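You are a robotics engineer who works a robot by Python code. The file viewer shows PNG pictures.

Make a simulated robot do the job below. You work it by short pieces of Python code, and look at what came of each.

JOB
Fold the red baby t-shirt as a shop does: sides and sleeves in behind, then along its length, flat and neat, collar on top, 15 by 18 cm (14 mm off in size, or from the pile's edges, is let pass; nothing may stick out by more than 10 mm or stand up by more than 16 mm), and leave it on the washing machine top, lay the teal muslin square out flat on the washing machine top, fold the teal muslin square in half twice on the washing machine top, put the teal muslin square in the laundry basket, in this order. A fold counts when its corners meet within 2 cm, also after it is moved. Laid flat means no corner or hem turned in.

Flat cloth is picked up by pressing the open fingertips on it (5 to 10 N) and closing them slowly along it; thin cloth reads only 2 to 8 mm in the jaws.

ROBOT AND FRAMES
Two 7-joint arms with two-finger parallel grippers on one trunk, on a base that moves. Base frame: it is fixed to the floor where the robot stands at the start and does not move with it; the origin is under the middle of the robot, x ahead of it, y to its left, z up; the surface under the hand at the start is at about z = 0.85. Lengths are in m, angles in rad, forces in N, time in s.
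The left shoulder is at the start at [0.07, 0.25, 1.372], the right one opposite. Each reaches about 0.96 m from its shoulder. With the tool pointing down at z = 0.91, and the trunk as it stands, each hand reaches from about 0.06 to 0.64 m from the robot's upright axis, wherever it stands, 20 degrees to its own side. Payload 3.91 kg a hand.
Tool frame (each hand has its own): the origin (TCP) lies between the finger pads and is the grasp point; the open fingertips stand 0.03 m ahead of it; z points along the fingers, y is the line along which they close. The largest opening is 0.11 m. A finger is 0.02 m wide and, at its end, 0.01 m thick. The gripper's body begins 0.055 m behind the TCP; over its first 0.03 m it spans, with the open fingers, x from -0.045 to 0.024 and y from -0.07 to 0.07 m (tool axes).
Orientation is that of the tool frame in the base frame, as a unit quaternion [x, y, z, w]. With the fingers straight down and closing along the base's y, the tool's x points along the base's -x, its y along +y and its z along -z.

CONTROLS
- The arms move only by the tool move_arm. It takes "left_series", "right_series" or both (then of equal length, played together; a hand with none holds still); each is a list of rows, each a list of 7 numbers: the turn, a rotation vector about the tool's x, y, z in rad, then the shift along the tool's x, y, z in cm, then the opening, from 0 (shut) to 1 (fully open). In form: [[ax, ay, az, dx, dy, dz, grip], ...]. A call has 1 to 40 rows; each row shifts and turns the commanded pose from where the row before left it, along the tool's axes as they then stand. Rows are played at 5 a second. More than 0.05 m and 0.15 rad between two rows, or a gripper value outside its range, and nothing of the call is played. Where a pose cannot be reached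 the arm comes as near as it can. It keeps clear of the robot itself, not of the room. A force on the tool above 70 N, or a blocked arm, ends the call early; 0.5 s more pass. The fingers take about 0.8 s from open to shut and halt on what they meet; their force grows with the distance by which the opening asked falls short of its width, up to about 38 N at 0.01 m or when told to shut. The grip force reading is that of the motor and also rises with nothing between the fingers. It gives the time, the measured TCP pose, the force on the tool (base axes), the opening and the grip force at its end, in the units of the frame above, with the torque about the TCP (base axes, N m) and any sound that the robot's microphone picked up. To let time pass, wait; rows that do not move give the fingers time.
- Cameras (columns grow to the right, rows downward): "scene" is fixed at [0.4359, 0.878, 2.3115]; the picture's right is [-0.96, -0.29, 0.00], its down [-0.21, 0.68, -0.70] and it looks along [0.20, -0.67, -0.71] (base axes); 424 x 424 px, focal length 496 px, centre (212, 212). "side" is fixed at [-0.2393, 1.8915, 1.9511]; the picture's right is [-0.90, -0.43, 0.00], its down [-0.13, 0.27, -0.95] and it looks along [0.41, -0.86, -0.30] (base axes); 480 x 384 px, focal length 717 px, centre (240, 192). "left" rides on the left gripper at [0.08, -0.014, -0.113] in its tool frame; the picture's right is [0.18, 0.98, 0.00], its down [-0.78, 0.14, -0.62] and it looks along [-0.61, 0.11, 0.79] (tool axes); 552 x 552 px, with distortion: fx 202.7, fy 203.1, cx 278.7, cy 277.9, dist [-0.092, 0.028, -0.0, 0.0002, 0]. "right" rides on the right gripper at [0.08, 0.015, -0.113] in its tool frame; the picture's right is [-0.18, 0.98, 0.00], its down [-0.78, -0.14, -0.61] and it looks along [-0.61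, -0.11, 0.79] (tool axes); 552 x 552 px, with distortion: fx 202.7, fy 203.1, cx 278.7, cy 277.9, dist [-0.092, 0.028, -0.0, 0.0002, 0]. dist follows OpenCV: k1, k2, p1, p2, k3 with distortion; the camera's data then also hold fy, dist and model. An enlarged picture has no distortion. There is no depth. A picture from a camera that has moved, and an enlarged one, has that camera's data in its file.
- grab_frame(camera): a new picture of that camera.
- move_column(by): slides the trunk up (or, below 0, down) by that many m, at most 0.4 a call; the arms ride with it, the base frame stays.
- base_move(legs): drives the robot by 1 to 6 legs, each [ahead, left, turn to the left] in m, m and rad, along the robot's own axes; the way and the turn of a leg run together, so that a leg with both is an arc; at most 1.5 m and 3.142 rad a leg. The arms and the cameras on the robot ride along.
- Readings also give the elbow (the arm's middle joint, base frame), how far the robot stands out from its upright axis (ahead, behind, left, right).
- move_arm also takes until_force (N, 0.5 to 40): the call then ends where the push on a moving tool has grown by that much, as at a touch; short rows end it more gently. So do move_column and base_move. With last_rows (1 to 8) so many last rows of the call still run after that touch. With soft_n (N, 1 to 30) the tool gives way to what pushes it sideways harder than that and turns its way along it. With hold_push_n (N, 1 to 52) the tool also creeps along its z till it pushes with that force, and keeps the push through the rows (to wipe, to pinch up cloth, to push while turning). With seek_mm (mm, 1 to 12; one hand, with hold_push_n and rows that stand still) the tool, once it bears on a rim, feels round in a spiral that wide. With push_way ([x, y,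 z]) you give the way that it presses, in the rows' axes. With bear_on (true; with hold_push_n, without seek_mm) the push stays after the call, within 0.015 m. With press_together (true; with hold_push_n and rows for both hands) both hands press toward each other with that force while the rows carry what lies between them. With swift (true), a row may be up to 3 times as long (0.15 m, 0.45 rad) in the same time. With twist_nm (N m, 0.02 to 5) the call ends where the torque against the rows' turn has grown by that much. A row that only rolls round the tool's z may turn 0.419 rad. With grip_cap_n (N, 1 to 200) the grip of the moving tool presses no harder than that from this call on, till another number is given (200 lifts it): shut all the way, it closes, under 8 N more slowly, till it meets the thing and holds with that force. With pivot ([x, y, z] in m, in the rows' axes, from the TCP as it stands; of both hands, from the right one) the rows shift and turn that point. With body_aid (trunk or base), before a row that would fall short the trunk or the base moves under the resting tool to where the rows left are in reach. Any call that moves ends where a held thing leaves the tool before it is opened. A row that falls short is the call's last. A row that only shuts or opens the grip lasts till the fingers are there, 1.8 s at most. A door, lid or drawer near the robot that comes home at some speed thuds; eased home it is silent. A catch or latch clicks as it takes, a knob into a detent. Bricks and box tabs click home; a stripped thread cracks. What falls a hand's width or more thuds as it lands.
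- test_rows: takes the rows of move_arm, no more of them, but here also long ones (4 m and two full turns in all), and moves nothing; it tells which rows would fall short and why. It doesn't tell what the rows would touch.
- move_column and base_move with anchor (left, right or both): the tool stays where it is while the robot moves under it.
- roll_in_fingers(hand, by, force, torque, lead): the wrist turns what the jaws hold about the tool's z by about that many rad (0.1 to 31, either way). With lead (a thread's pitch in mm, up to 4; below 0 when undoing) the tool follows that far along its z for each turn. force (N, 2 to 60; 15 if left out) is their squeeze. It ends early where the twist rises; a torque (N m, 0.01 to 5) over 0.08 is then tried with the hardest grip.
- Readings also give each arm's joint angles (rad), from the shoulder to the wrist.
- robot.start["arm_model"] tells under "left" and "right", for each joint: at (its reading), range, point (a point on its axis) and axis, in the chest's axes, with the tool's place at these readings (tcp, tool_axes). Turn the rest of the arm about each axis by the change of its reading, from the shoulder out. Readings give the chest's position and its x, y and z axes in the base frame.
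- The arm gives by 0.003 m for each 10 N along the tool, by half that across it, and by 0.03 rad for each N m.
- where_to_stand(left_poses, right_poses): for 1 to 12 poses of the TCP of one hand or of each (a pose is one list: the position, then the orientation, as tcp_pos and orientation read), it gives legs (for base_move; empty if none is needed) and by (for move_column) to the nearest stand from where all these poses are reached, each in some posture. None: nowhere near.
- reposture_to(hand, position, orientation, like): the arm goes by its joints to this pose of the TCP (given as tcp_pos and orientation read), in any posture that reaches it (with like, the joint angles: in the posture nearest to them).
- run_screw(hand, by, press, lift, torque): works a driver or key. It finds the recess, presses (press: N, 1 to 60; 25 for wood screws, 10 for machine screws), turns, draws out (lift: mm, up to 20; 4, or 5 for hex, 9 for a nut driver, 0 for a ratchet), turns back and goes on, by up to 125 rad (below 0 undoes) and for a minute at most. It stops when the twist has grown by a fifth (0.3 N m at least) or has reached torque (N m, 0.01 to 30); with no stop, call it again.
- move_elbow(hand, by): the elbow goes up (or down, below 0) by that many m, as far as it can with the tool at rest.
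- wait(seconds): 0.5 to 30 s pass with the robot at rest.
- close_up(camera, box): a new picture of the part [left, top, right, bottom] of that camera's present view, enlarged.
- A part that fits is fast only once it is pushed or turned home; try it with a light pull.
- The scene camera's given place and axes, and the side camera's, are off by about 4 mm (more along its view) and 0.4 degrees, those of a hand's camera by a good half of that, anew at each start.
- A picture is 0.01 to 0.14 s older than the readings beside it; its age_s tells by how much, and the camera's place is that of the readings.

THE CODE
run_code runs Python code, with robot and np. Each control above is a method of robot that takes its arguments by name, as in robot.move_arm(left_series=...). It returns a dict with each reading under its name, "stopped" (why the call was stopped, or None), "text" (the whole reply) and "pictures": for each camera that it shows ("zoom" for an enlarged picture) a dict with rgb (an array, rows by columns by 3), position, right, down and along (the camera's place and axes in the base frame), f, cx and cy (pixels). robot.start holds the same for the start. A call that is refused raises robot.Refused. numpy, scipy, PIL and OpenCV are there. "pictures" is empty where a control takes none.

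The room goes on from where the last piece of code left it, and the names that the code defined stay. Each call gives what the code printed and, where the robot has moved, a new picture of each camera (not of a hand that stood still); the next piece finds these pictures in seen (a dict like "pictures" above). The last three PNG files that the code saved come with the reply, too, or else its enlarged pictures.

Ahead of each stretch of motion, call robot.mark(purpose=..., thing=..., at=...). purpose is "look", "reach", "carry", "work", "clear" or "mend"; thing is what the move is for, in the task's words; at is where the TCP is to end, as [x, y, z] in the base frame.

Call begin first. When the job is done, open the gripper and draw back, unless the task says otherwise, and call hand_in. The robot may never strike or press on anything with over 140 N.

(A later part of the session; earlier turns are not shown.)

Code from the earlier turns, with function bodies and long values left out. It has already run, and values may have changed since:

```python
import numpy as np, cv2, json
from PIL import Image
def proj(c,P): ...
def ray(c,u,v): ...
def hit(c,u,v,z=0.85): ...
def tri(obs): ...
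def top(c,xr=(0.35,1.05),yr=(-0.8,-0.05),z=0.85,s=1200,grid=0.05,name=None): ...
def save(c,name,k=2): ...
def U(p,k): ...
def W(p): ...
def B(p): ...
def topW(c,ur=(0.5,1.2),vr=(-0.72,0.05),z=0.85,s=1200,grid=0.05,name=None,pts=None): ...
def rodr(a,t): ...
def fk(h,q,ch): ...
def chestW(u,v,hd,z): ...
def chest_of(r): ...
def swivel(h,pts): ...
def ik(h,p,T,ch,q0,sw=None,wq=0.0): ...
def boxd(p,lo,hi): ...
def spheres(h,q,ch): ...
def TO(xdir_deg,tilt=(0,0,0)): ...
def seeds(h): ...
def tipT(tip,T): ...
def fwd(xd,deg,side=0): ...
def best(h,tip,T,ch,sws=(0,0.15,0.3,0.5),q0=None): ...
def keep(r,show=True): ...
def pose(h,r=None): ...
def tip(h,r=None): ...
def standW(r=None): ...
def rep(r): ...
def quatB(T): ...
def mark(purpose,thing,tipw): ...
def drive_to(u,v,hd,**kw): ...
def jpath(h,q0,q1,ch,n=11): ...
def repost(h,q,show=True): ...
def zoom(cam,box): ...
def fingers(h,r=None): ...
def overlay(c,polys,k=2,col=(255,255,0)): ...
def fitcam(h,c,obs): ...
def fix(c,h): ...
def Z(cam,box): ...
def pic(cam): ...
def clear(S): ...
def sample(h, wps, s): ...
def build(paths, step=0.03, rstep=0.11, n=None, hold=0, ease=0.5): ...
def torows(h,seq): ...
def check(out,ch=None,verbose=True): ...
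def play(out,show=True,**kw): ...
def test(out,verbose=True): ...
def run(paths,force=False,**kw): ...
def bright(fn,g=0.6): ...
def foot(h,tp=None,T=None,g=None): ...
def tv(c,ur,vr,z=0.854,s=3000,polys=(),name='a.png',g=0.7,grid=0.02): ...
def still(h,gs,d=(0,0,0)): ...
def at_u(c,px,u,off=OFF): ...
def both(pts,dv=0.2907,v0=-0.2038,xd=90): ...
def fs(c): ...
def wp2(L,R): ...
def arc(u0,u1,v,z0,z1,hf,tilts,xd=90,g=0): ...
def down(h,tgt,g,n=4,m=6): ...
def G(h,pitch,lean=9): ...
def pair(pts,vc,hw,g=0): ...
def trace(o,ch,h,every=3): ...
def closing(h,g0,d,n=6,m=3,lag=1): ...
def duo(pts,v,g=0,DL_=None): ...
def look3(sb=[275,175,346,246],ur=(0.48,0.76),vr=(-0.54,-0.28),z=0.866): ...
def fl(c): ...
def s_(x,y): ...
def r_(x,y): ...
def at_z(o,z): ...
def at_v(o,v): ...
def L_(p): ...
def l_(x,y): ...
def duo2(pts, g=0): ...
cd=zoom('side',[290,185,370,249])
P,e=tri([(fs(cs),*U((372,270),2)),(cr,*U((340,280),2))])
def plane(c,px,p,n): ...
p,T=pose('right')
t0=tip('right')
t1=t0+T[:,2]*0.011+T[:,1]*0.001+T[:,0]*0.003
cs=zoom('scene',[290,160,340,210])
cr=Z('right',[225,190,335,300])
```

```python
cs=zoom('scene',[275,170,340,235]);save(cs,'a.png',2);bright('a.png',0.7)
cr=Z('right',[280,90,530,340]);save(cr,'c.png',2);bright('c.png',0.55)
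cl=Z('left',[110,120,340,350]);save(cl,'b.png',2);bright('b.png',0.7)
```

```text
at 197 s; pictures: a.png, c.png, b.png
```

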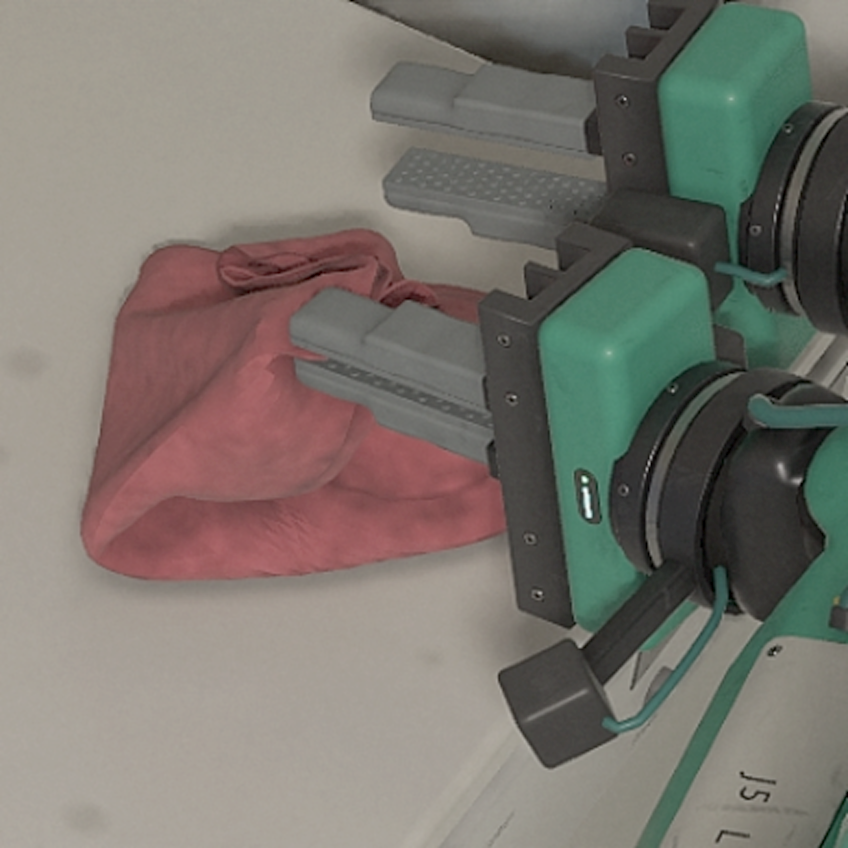

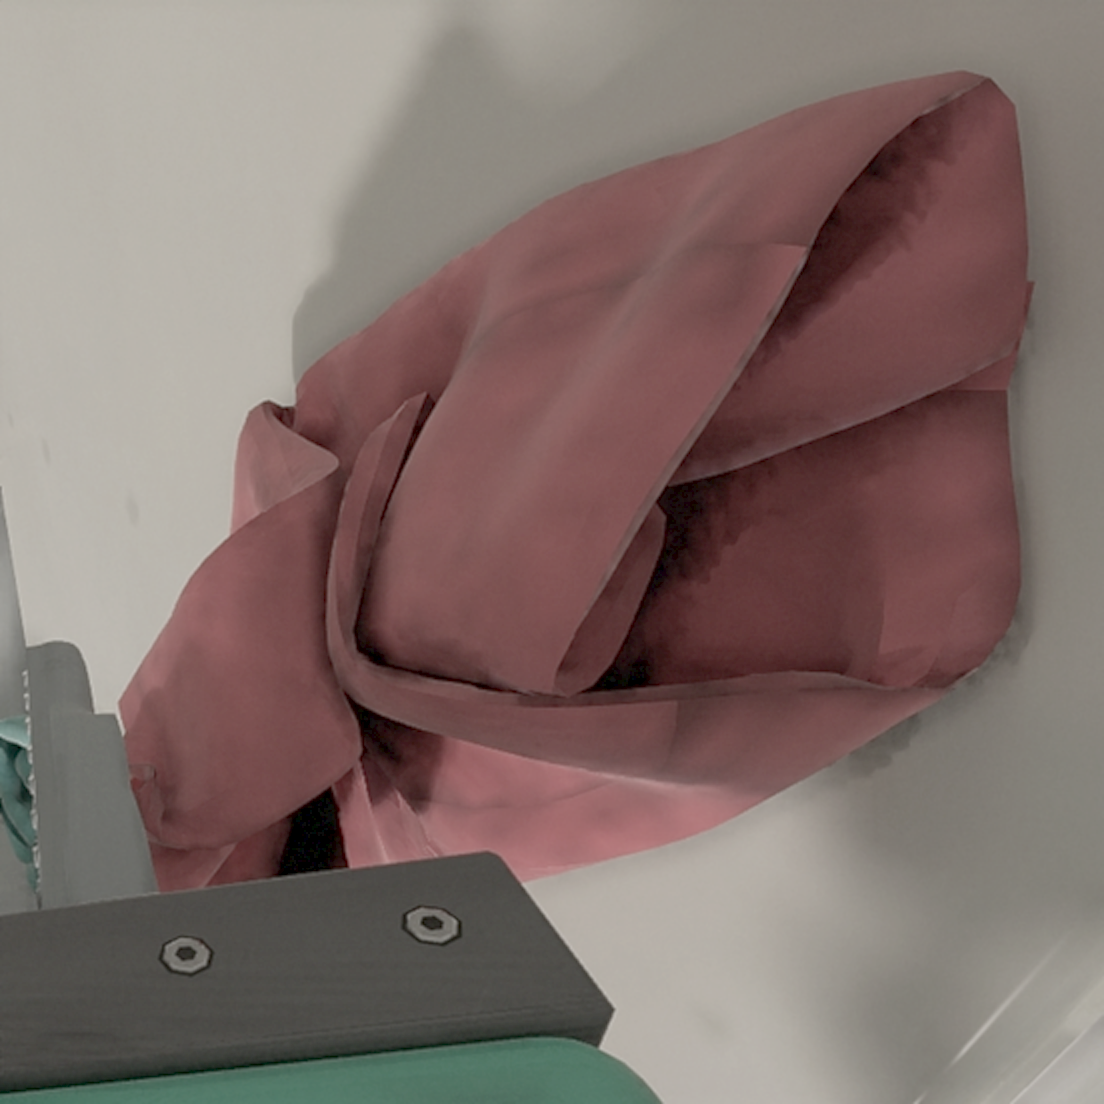

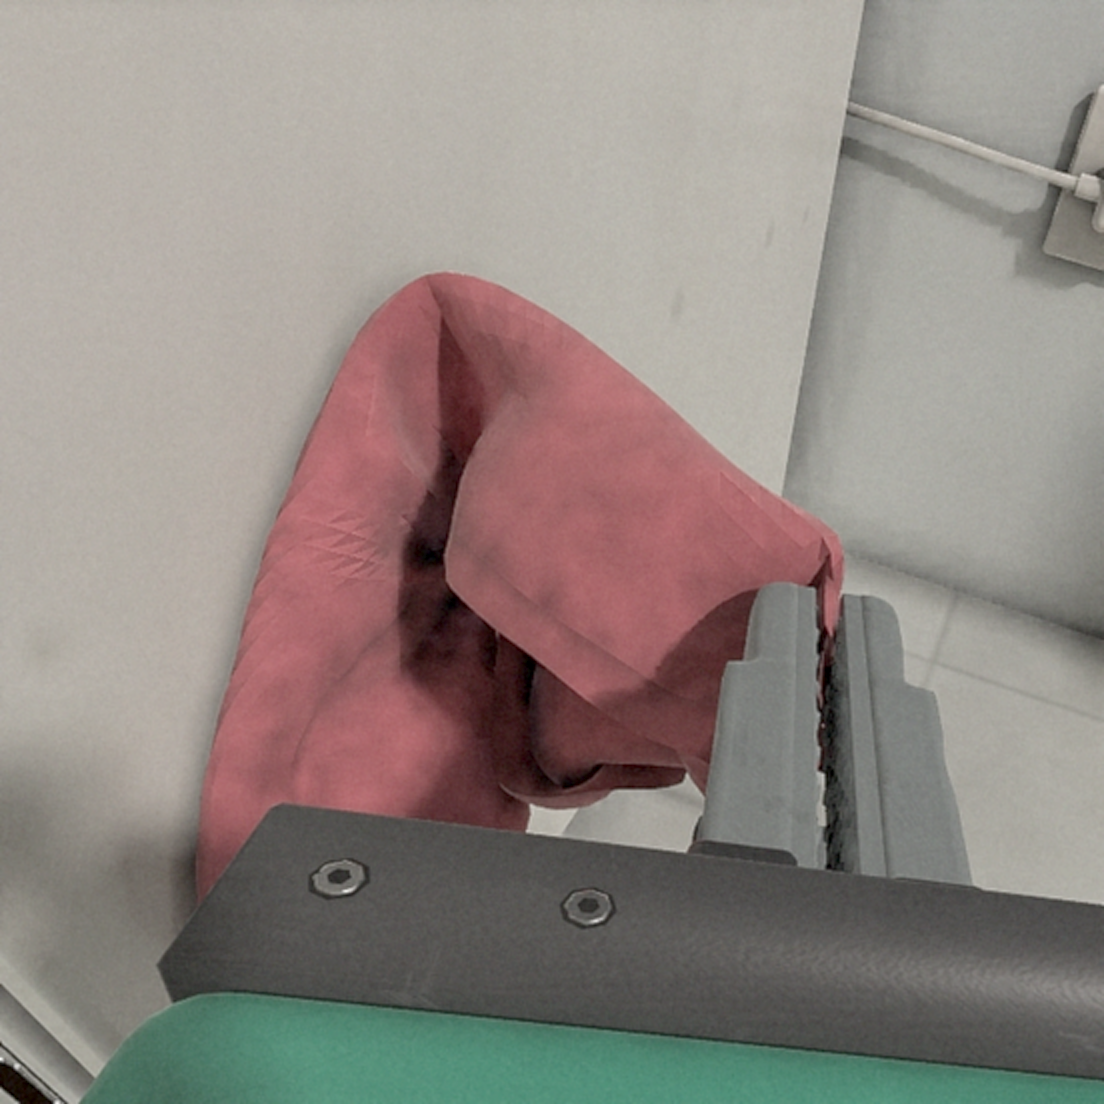

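```python
tv(cr,(0.54,0.80),(-0.56,-0.28),z=0.865,s=3400,name='a.png',g=0.6)
tv(fs(cs),(0.54,0.80),(-0.56,-0.28),z=0.865,s=3400,name='b.png',g=0.6)
print(W(cr['position']),W(cl['position']))
cd=zoom('side',[300,215,396,292]);save(cd,'c.png',2)
```

```text
[ 0.5365 -0.5218  1.0001] [ 0.5222 -0.2452  0.9957]
at 197 s; pictures: a.png, b.png, c.png
```

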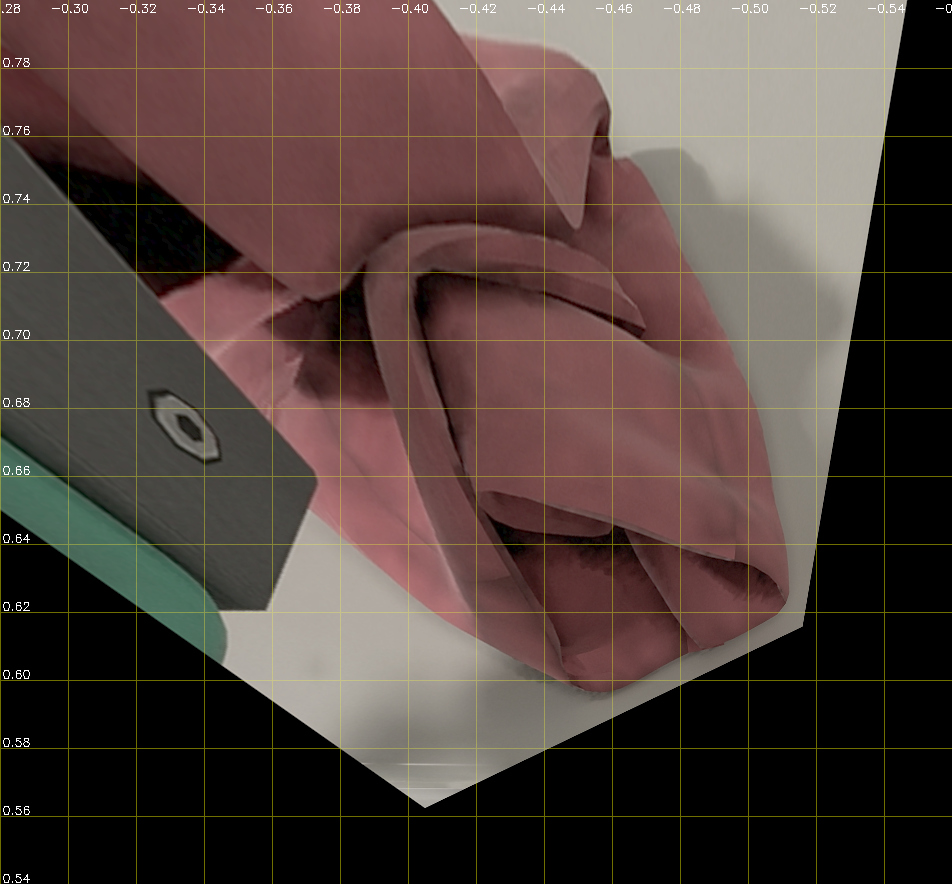

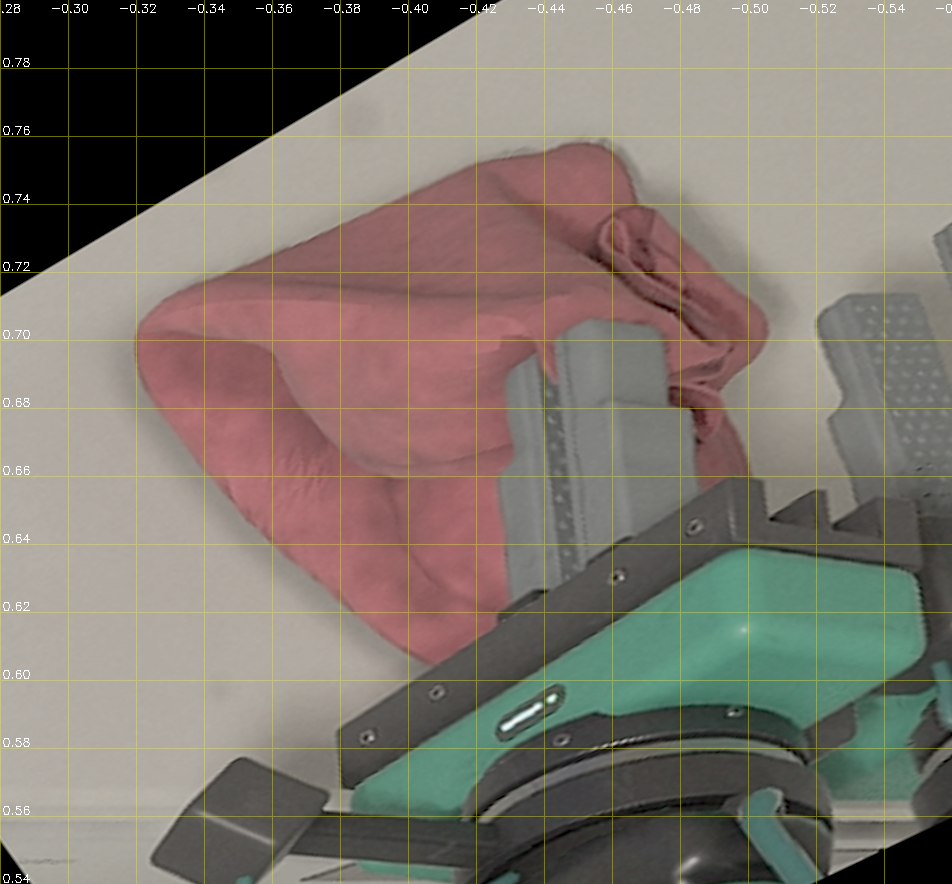

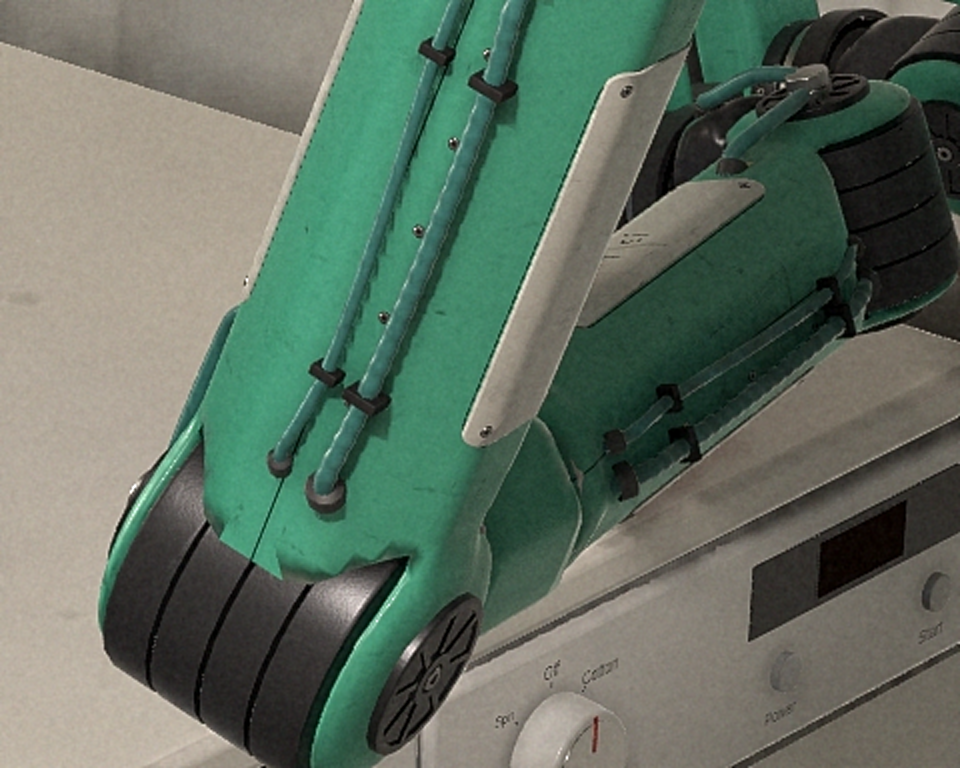

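```python
def T2(a,pa,b,pb,k=2):
    P,e=tri([(a,*U(pa,k)),(b,*U(pb,k))]);return W(P).round(4),round(e[0]*2000,1)
CS=fs(cs)
for ps,pr in [((222,265),(120,705)),((222,265),(265,405)),((222,265),(335,465)),((380,262),(150,770)),((380,262),(120,705)),((380,235),(240,530)),((380,235),(120,705)),((160,248),(300,395)),((160,248),(265,405)),((420,290),(430,400)),((420,290),(345,680)),((405,283),(360,750))]:
    print(ps,pr,T2(CS,ps,cr,pr))
# epipolar line of scene corner in right cam
im=cv2.resize(cr['rgb'],None,fx=2,fy=2,interpolation=cv2.INTER_CUBIC)
im=(255*(im/255.)**0.55).astype(np.uint8)
for ps,col in [((222,265),(0,255,255)),((380,262),(255,255,0)),((380,235),(0,255,0)),((420,290),(0,0,255))]:
    for z in np.arange(0.86,1.0,0.01):
        q=proj(cr,hit(CS,*U(ps,2),z))*2
        cv2.circle(im,(int(q[0]),int(q[1])),3,col,-1);cv2.putText(im,'%d'%round(z*100),(int(q[0])+4,int(q[1])),0,0.4,col,1)
Image.fromarray(im).save('a.png')
```

```text
(222, 265) (120, 705) (array([ 0.7143, -0.405 ,  0.9302]), 14.2)
(222, 265) (265, 405) (array([ 0.7387, -0.4615,  0.8748]), 15.4)
(222, 265) (335, 465) (array([ 0.7306, -0.4521,  0.8713]), 7.0)
(380, 262) (150, 770) (array([ 0.6677, -0.4185,  0.9437]), 9.9)
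(380, 262) (120, 705) (array([ 0.6731, -0.4277,  0.9417]), 21.5)
(380, 235) (240, 530) (array([ 0.684 , -0.4573,  0.9155]), 7.5)
(380, 235) (120, 705) (array([ 0.6743, -0.4304,  0.9449]), 13.2)
(160, 248) (300, 395) (array([ 0.7585, -0.4612,  0.861 ]), 0.7)
(160, 248) (265, 405) (array([ 0.7586, -0.4588,  0.8677]), 6.6)
(420, 290) (430, 400) (array([ 0.6746, -0.475 ,  0.883 ]), 7.6)
(420, 290) (345, 680) (array([ 0.6576, -0.438 ,  0.9138]), 3.1)
(405, 283) (360, 750) (array([ 0.6554, -0.4282,  0.9179]), 15.4)
at 197 s; pictures: a.png
```

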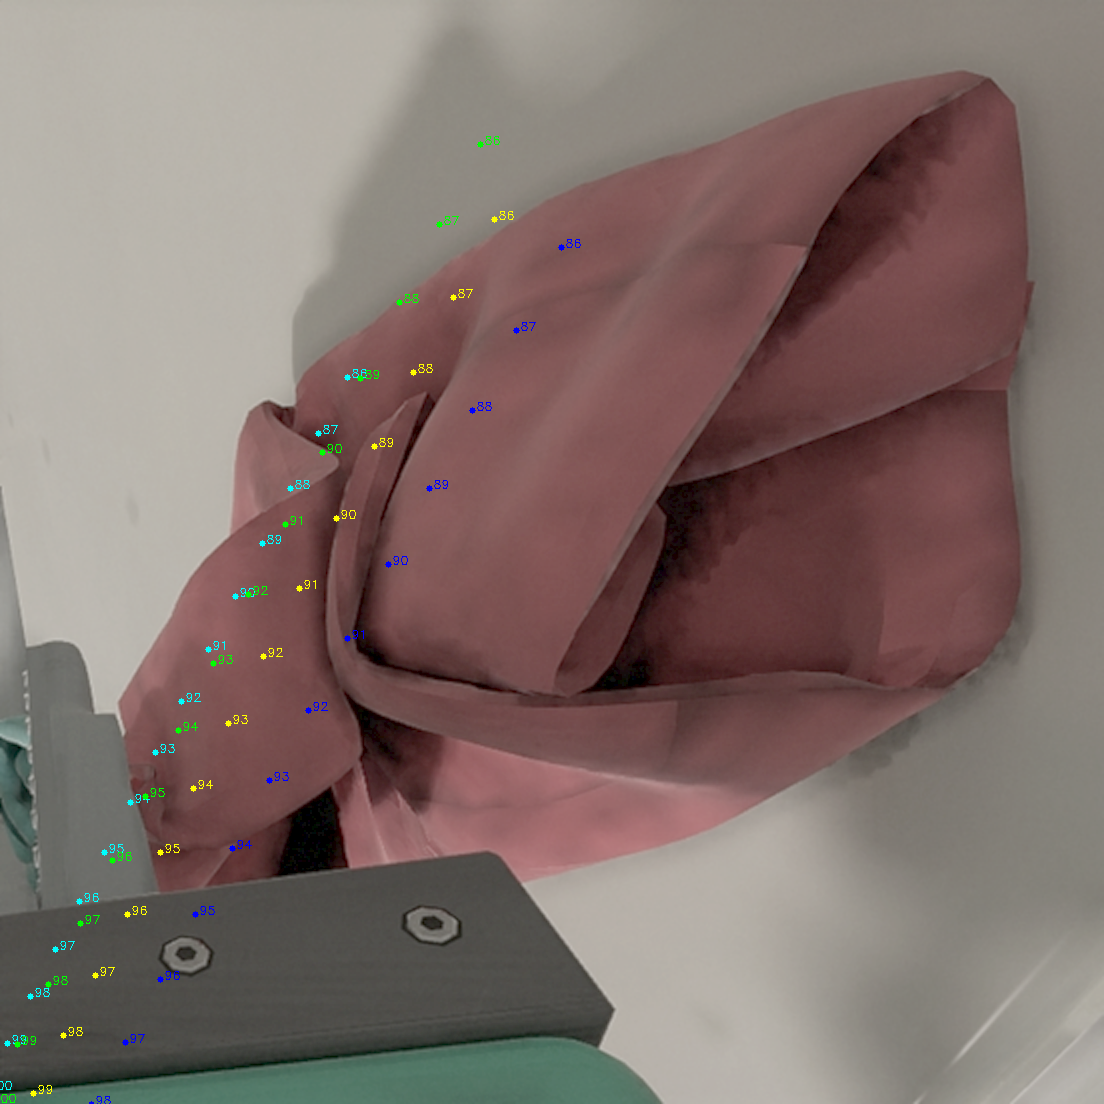

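```python
for pe in (-10,0,8,15):
  for ue in (0.85,0.88):
    P={'left':[((0.668,-0.35,1.012),G('left',56,10),0),((0.735,-0.345,1.012),G('left',36,10),0),((ue-0.055,-0.34,0.955),G('left',pe+10,10),0),((ue,-0.335,0.872),G('left',pe,10),0)],
       'right':[((0.68,-0.452,1.025),G('right',56,0),0.03),((0.735,-0.46,1.035),G('right',36,0),0.03),((0.79,-0.46,1.0),G('right',22,0),0.03),((0.82,-0.46,0.96),G('right',15,0),0.03)]}
    print(pe,ue);o=build(P);check(o)
```

```text
-10 0.85
 chk left 19 err 0.0001 marg [1.47 0.03 1.12 0.28 2.   0.33 1.93] end sw 0.35 {}
 chk right 19 err 0.0000 marg [0.63 0.42 2.47 0.15 2.62 0.23 1.53] end sw 0.10 {'wall': 0.041}
-10 0.88
 chk left 19 err 0.0152 marg [1.47 0.01 1.12 0.09 1.66 0.37 1.89] end sw 0.99 {}
 chk right 19 err 0.0000 marg [0.63 0.42 2.47 0.15 2.62 0.23 1.53] end sw 0.10 {'wall': 0.041}
0 0.85
 chk left 17 err 0.0000 marg [1.47 0.13 1.12 0.63 2.   0.41 2.05] end sw 0.37 {}
 chk right 17 err 0.0000 marg [0.63 0.42 2.47 0.15 2.62 0.23 1.53] end sw 0.10 {'wall': 0.041}
0 0.88
 chk left 17 err 0.0000 marg [1.47 0.07 1.12 0.42 2.   0.44 1.97] end sw 0.38 {}
 chk right 17 err 0.0000 marg [0.63 0.42 2.47 0.15 2.62 0.23 1.53] end sw 0.10 {'wall': 0.041}
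8 0.85
 chk left 15 err 0.0000 marg [1.47 0.19 1.12 0.63 2.   0.45 2.12] end sw 0.40 {}
 chk right 15 err 0.0000 marg [0.63 0.42 2.47 0.15 2.62 0.24 1.53] end sw 0.10 {'wall': 0.041}
8 0.88
 chk left 16 err 0.0000 marg [1.47 0.14 1.12 0.63 2.   0.46 2.06] end sw 0.41 {}
 chk right 16 err 0.0000 marg [0.63 0.42 2.47 0.15 2.62 0.23 1.53] end sw 0.10 {'wall': 0.041}
15 0.85
 chk left 15 err 0.0000 marg [1.47 0.24 1.12 0.63 2.   0.47 2.18] end sw 0.43 {}
 chk right 15 err 0.0000 marg [0.63 0.42 2.47 0.15 2.62 0.24 1.53] end sw 0.10 {'wall': 0.041}
15 0.88
 chk left 16 err 0.0000 marg [1.47 0.19 1.12 0.63 2.   0.47 2.13] end sw 0.44 {}
 chk right 16 err 0.0000 marg [0.63 0.42 2.47 0.15 2.62 0.23 1.53] end sw 0.10 {'wall': 0.041}
at 197 s; pictures: none, as the robot has not moved
```

```python
mark('mend','red baby t-shirt',(0.735,-0.34,1.02))
P={'left':[((0.668,-0.348,1.008),G('left',58,10),0),((0.73,-0.34,1.02),G('left',38,10),0)],
   'right':[((0.675,-0.452,1.015),G('right',58,0),0.03),((0.715,-0.462,1.04),G('right',38,0),0.03)]}
r=run(P,step=0.02,rstep=0.09)
cs=zoom('scene',[265,160,335,230]);save(cs,'a.png',2);bright('a.png',0.7)
cr=Z('right',[200,110,500,410]);save(cr,'c.png',2);bright('c.png',0.55)
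cl=Z('left',[80,110,380,410]);save(cl,'b.png',2);bright('b.png',0.7)
```

```text
chk left 9 err 0.0000 marg [1.47 0.39 1.12 0.63 1.99 0.46 2.45] end sw 0.45 {}
 chk right 9 err 0.0000 marg [0.62 0.42 2.48 0.15 2.61 0.44 1.56] end sw 0.12 {'wall': 0.038}
t 199.6 stopped None stand [ 0.2101 -0.2248  0.0236  1.4012]
  left tip [ 0.7294 -0.3403  1.0211] z [ 0.62 -0.17 -0.77] x [ 0.11  0.98 -0.13] F [-0.1 -0.   0. ] gap 0.0035 gf 38.3
     q [ 0.47 -0.   -1.07  1.82 -0.09 -1.55 -0.55] elb [0.461 0.015 1.049] sw 0.45 {}
  right tip [ 0.7143 -0.462   1.04  ] z [ 0.62  0.01 -0.79] x [ 0. -1. -0.] F [ 0.3 -1.3 -0.2] gap 0.0296 gf 0.1
     q [-0.07  0.12 -0.07  2.31  0.03 -1.57 -1.42] elb [ 0.276 -0.516  1.004] sw 0.13 {'wall': 0.033}
at 200 s; pictures: scene, right, left, side, a.png, c.png, b.png
```

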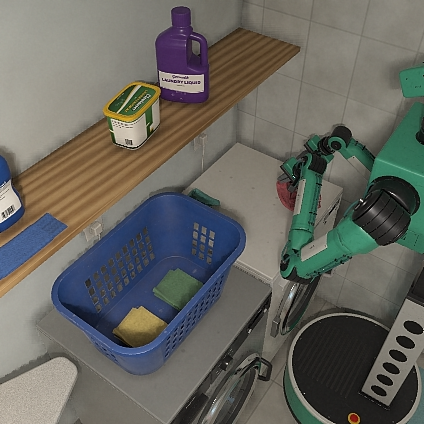

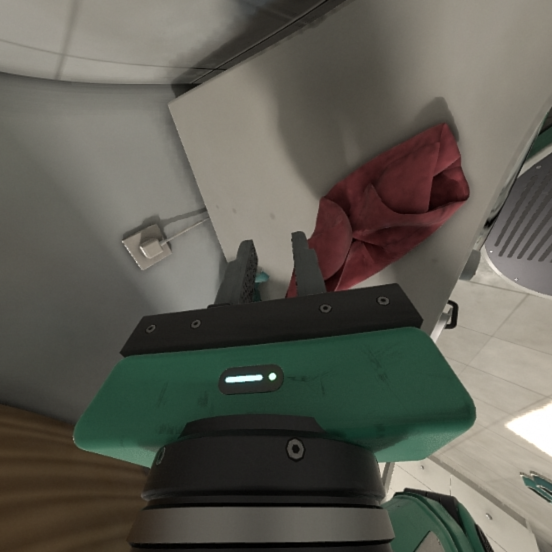

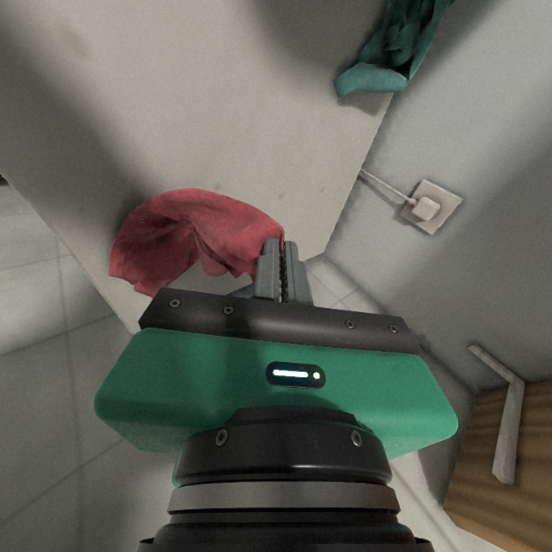

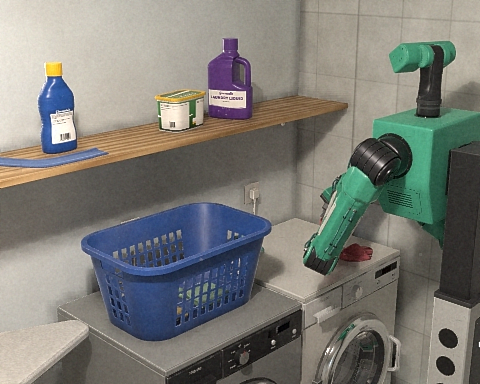

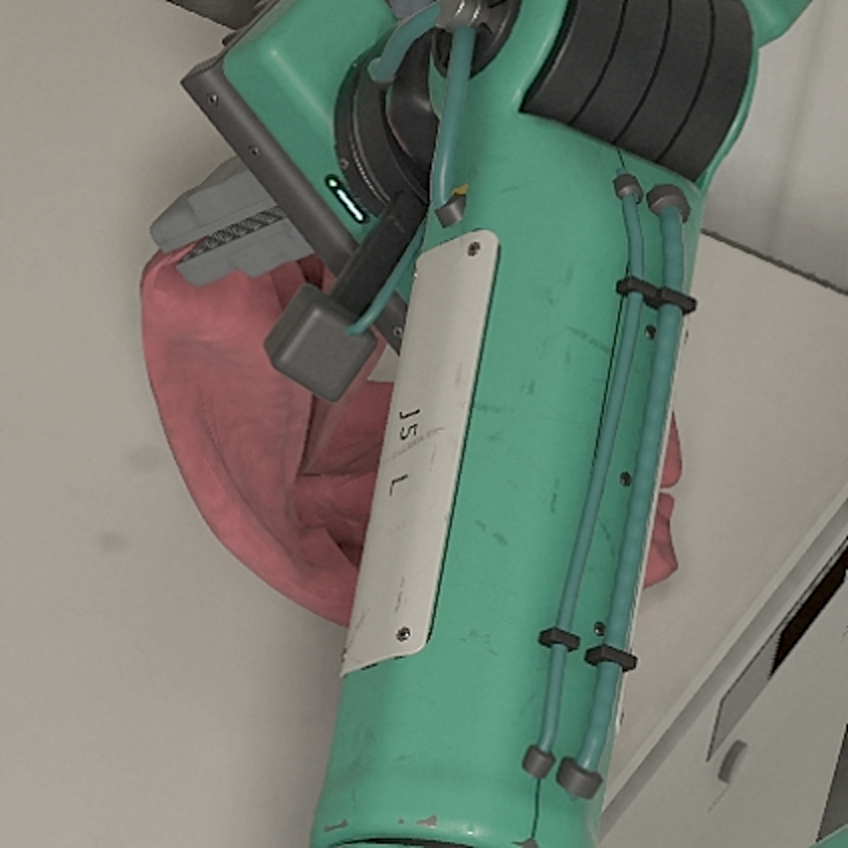

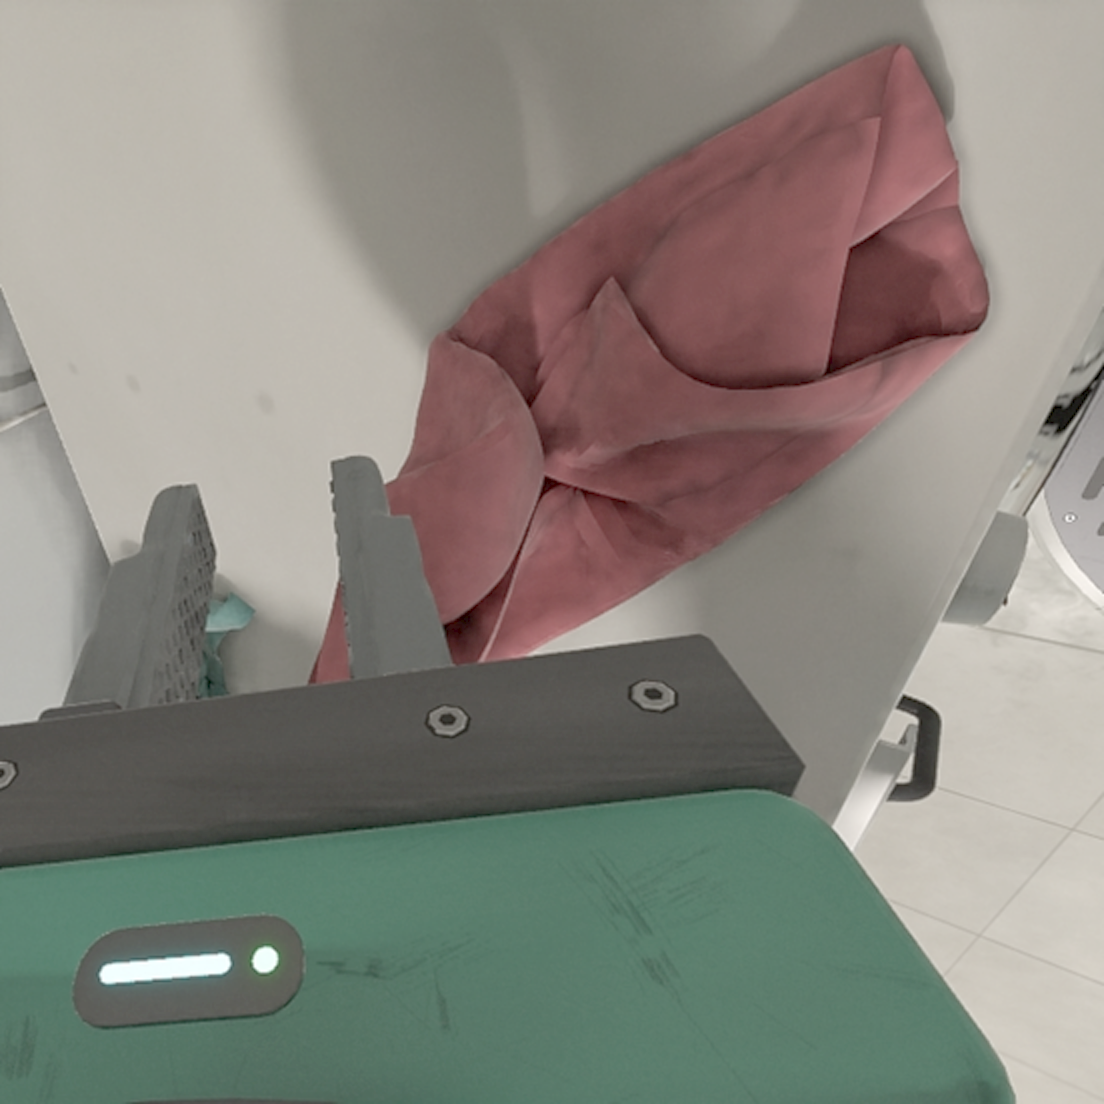

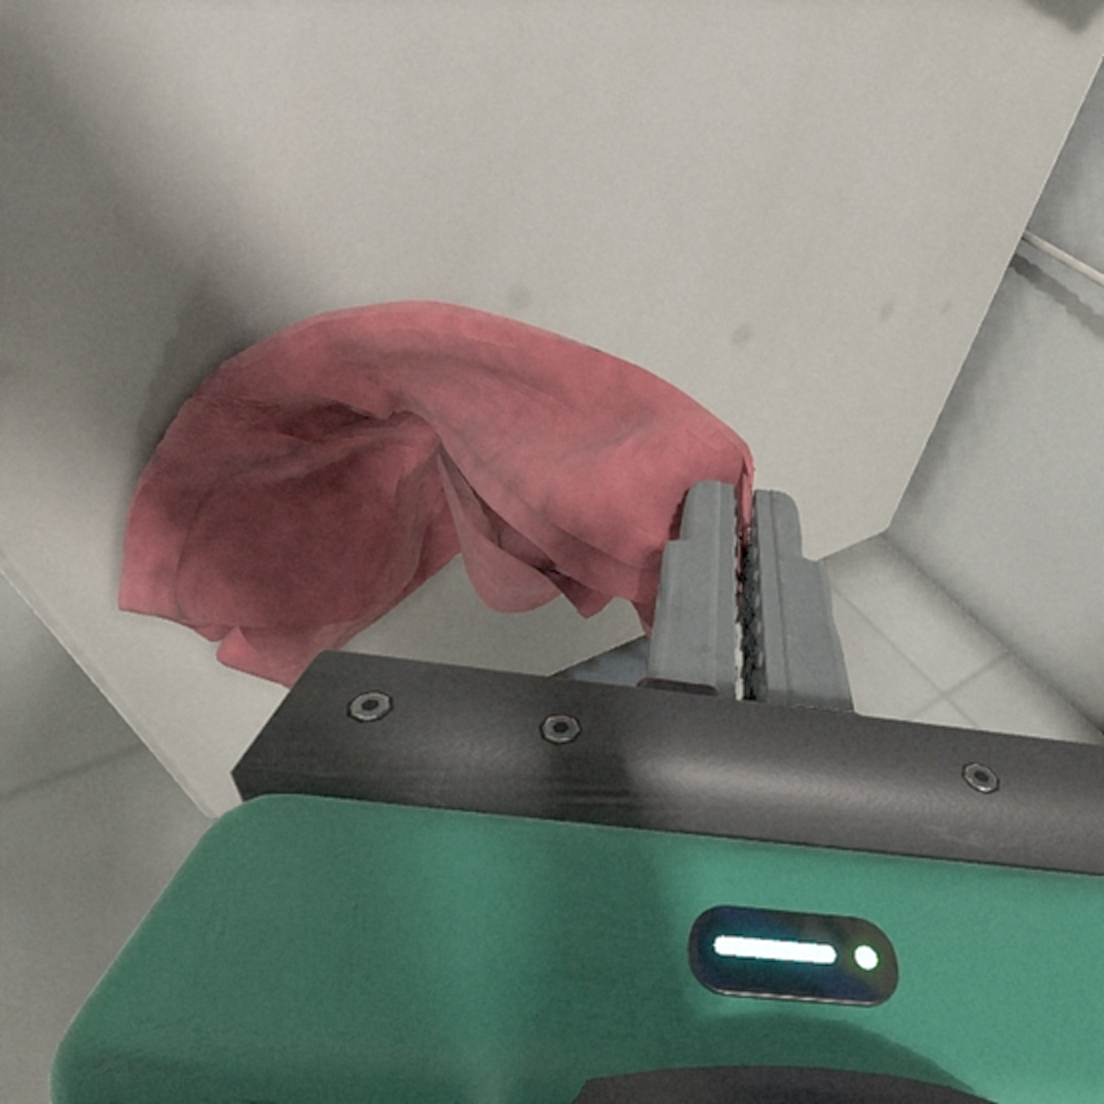

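```python
mark('mend','red baby t-shirt',(0.885,-0.325,0.875))
P={'left':[((0.80,-0.335,0.99),G('left',18,10),0),((0.855,-0.33,0.925),G('left',6,10),0),((0.885,-0.325,0.878),G('left',2,10),0)],
   'right':[((0.76,-0.455,1.03),G('right',27,0),0.03),((0.79,-0.452,1.0),G('right',20,0),0.03),((0.81,-0.45,0.975),G('right',16,0),0.03)]}
r=run(P,step=0.02,rstep=0.09)
cs=zoom('scene',[245,150,335,240]);save(cs,'a.png',2);bright('a.png',0.7)
cr=Z('right',[180,90,540,450]);save(cr,'c.png',2);bright('c.png',0.55)
cl=Z('left',[20,110,380,470]);save(cl,'b.png',2);bright('b.png',0.7)
```

```text
chk left 14 err 0.0000 marg [1.64 0.12 1.52 0.54 2.37 0.42 2.  ] end sw 0.40 {}
 chk right 14 err 0.0000 marg [1.11 0.48 2.48 0.23 2.79 0.2  1.56] end sw 0.11 {'wall': 0.035}
t 203.6 stopped None stand [ 0.2101 -0.2248  0.0236  1.401 ]
  left tip [ 0.8853 -0.3255  0.8768] z [ 0.03 -0.17 -0.98] x [ 0.    0.98 -0.17] F [0.1 0.  0.5] gap 0.0035 gf 37.6
     q [ 0.85 -0.27 -0.72  0.62  0.5  -1.32 -0.99] elb [ 0.57  -0.084  1.16 ] sw 0.40 {}
  right tip [ 0.8115 -0.4505  0.9738] z [ 0.27  0.   -0.96] x [-0. -1. -0.] F [-0.3  0.3  0.3] gap 0.0296 gf 0.1
     q [ 0.29  0.07 -0.09  1.8   0.06 -1.81 -1.44] elb [ 0.417 -0.493  1.025] sw 0.10 {'wall': 0.057}
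at 204 s; pictures: scene, right, left, side, a.png, c.png, b.png
```

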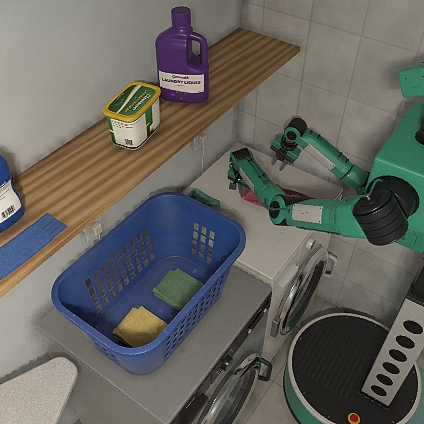

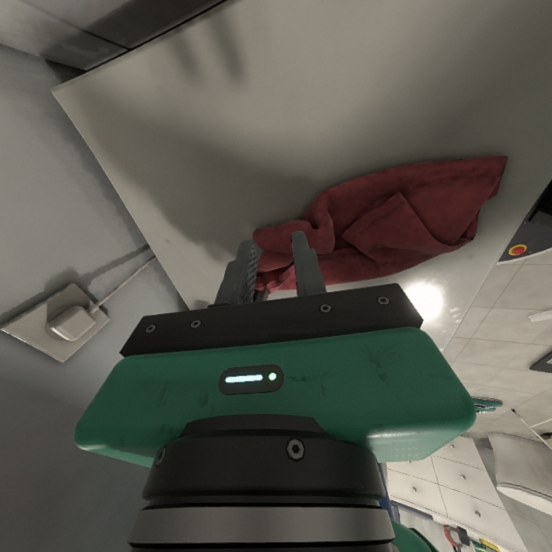

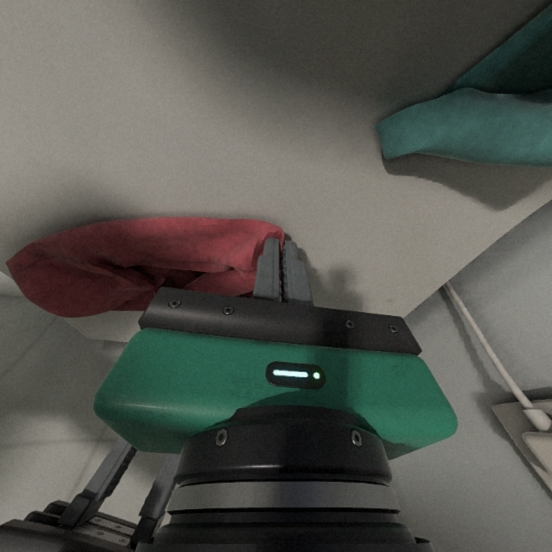

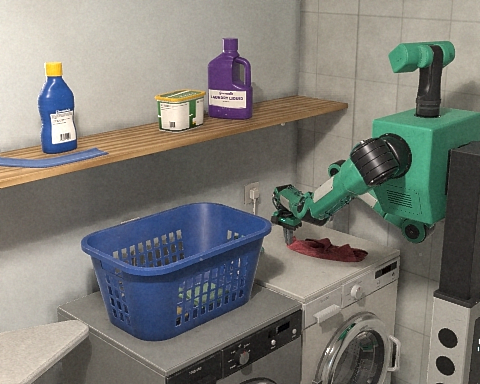

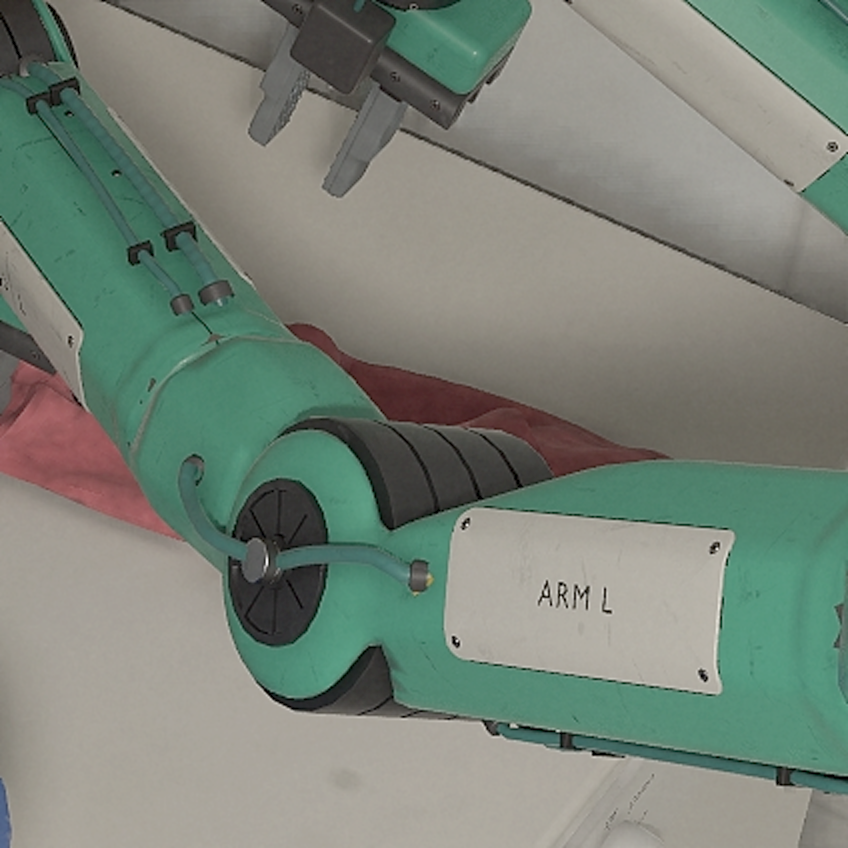

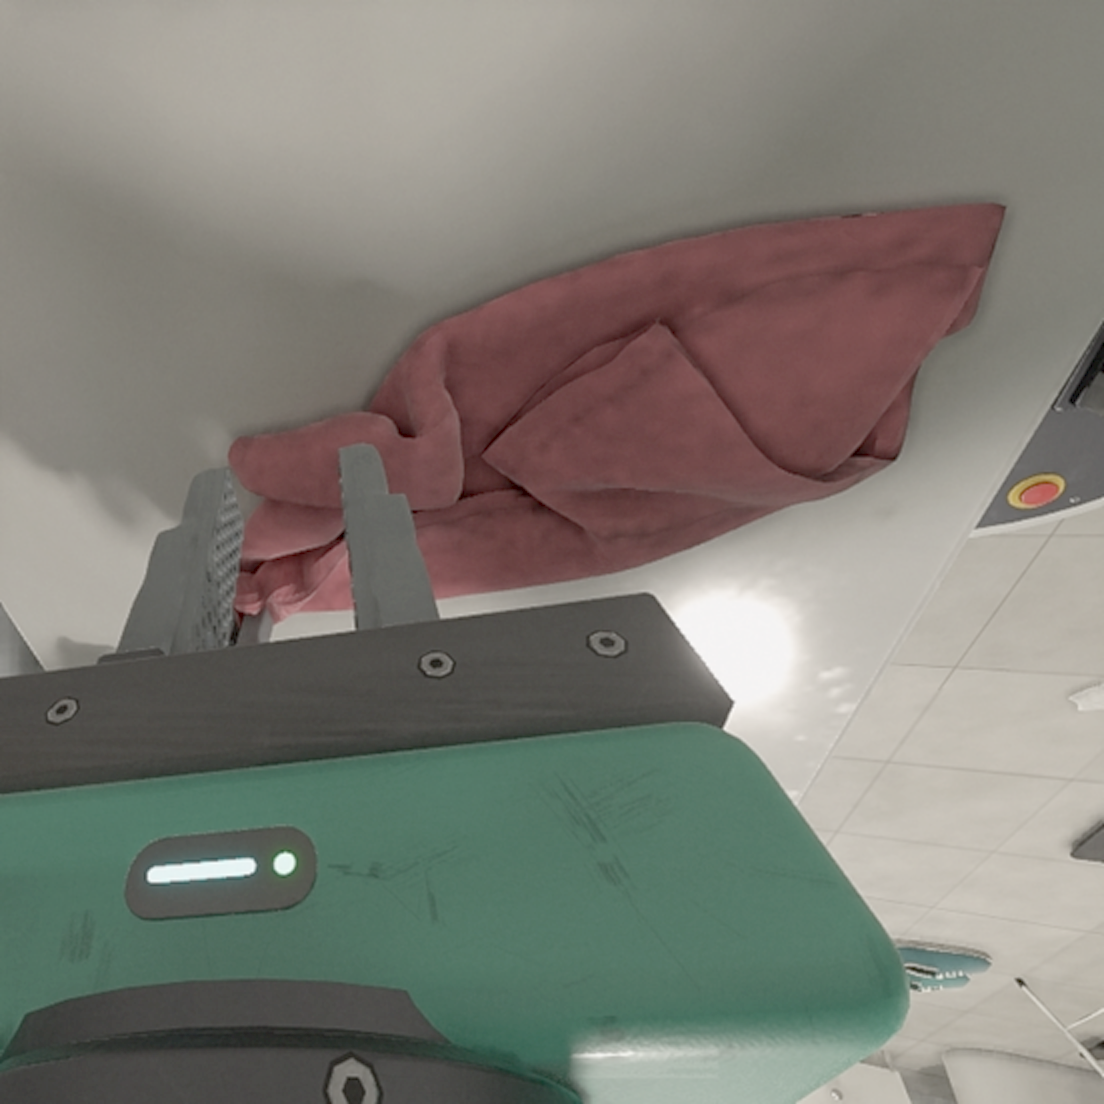

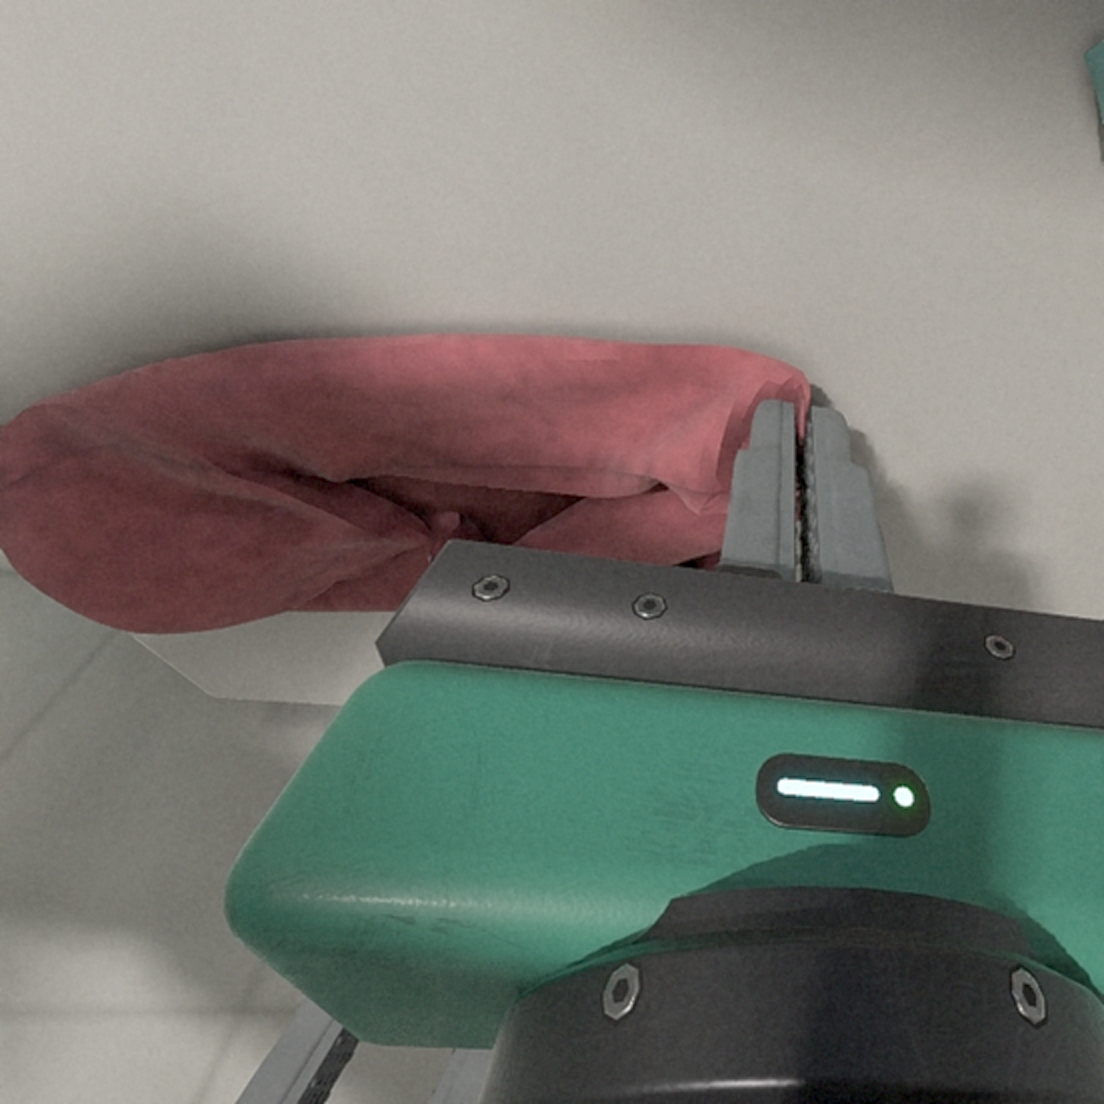

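```python
tv(cr,(0.56,0.93),(-0.53,-0.27),z=0.865,s=2900,name='a.png',g=0.5)
cd=zoom('side',[285,215,375,287]);save(cd,'b.png',2);bright('b.png',0.7)
c3=Z('right',[235,180,365,310]);save(c3,'c.png',2);bright('c.png',0.5)
```

```text
at 204 s; pictures: a.png, b.png, c.png
```

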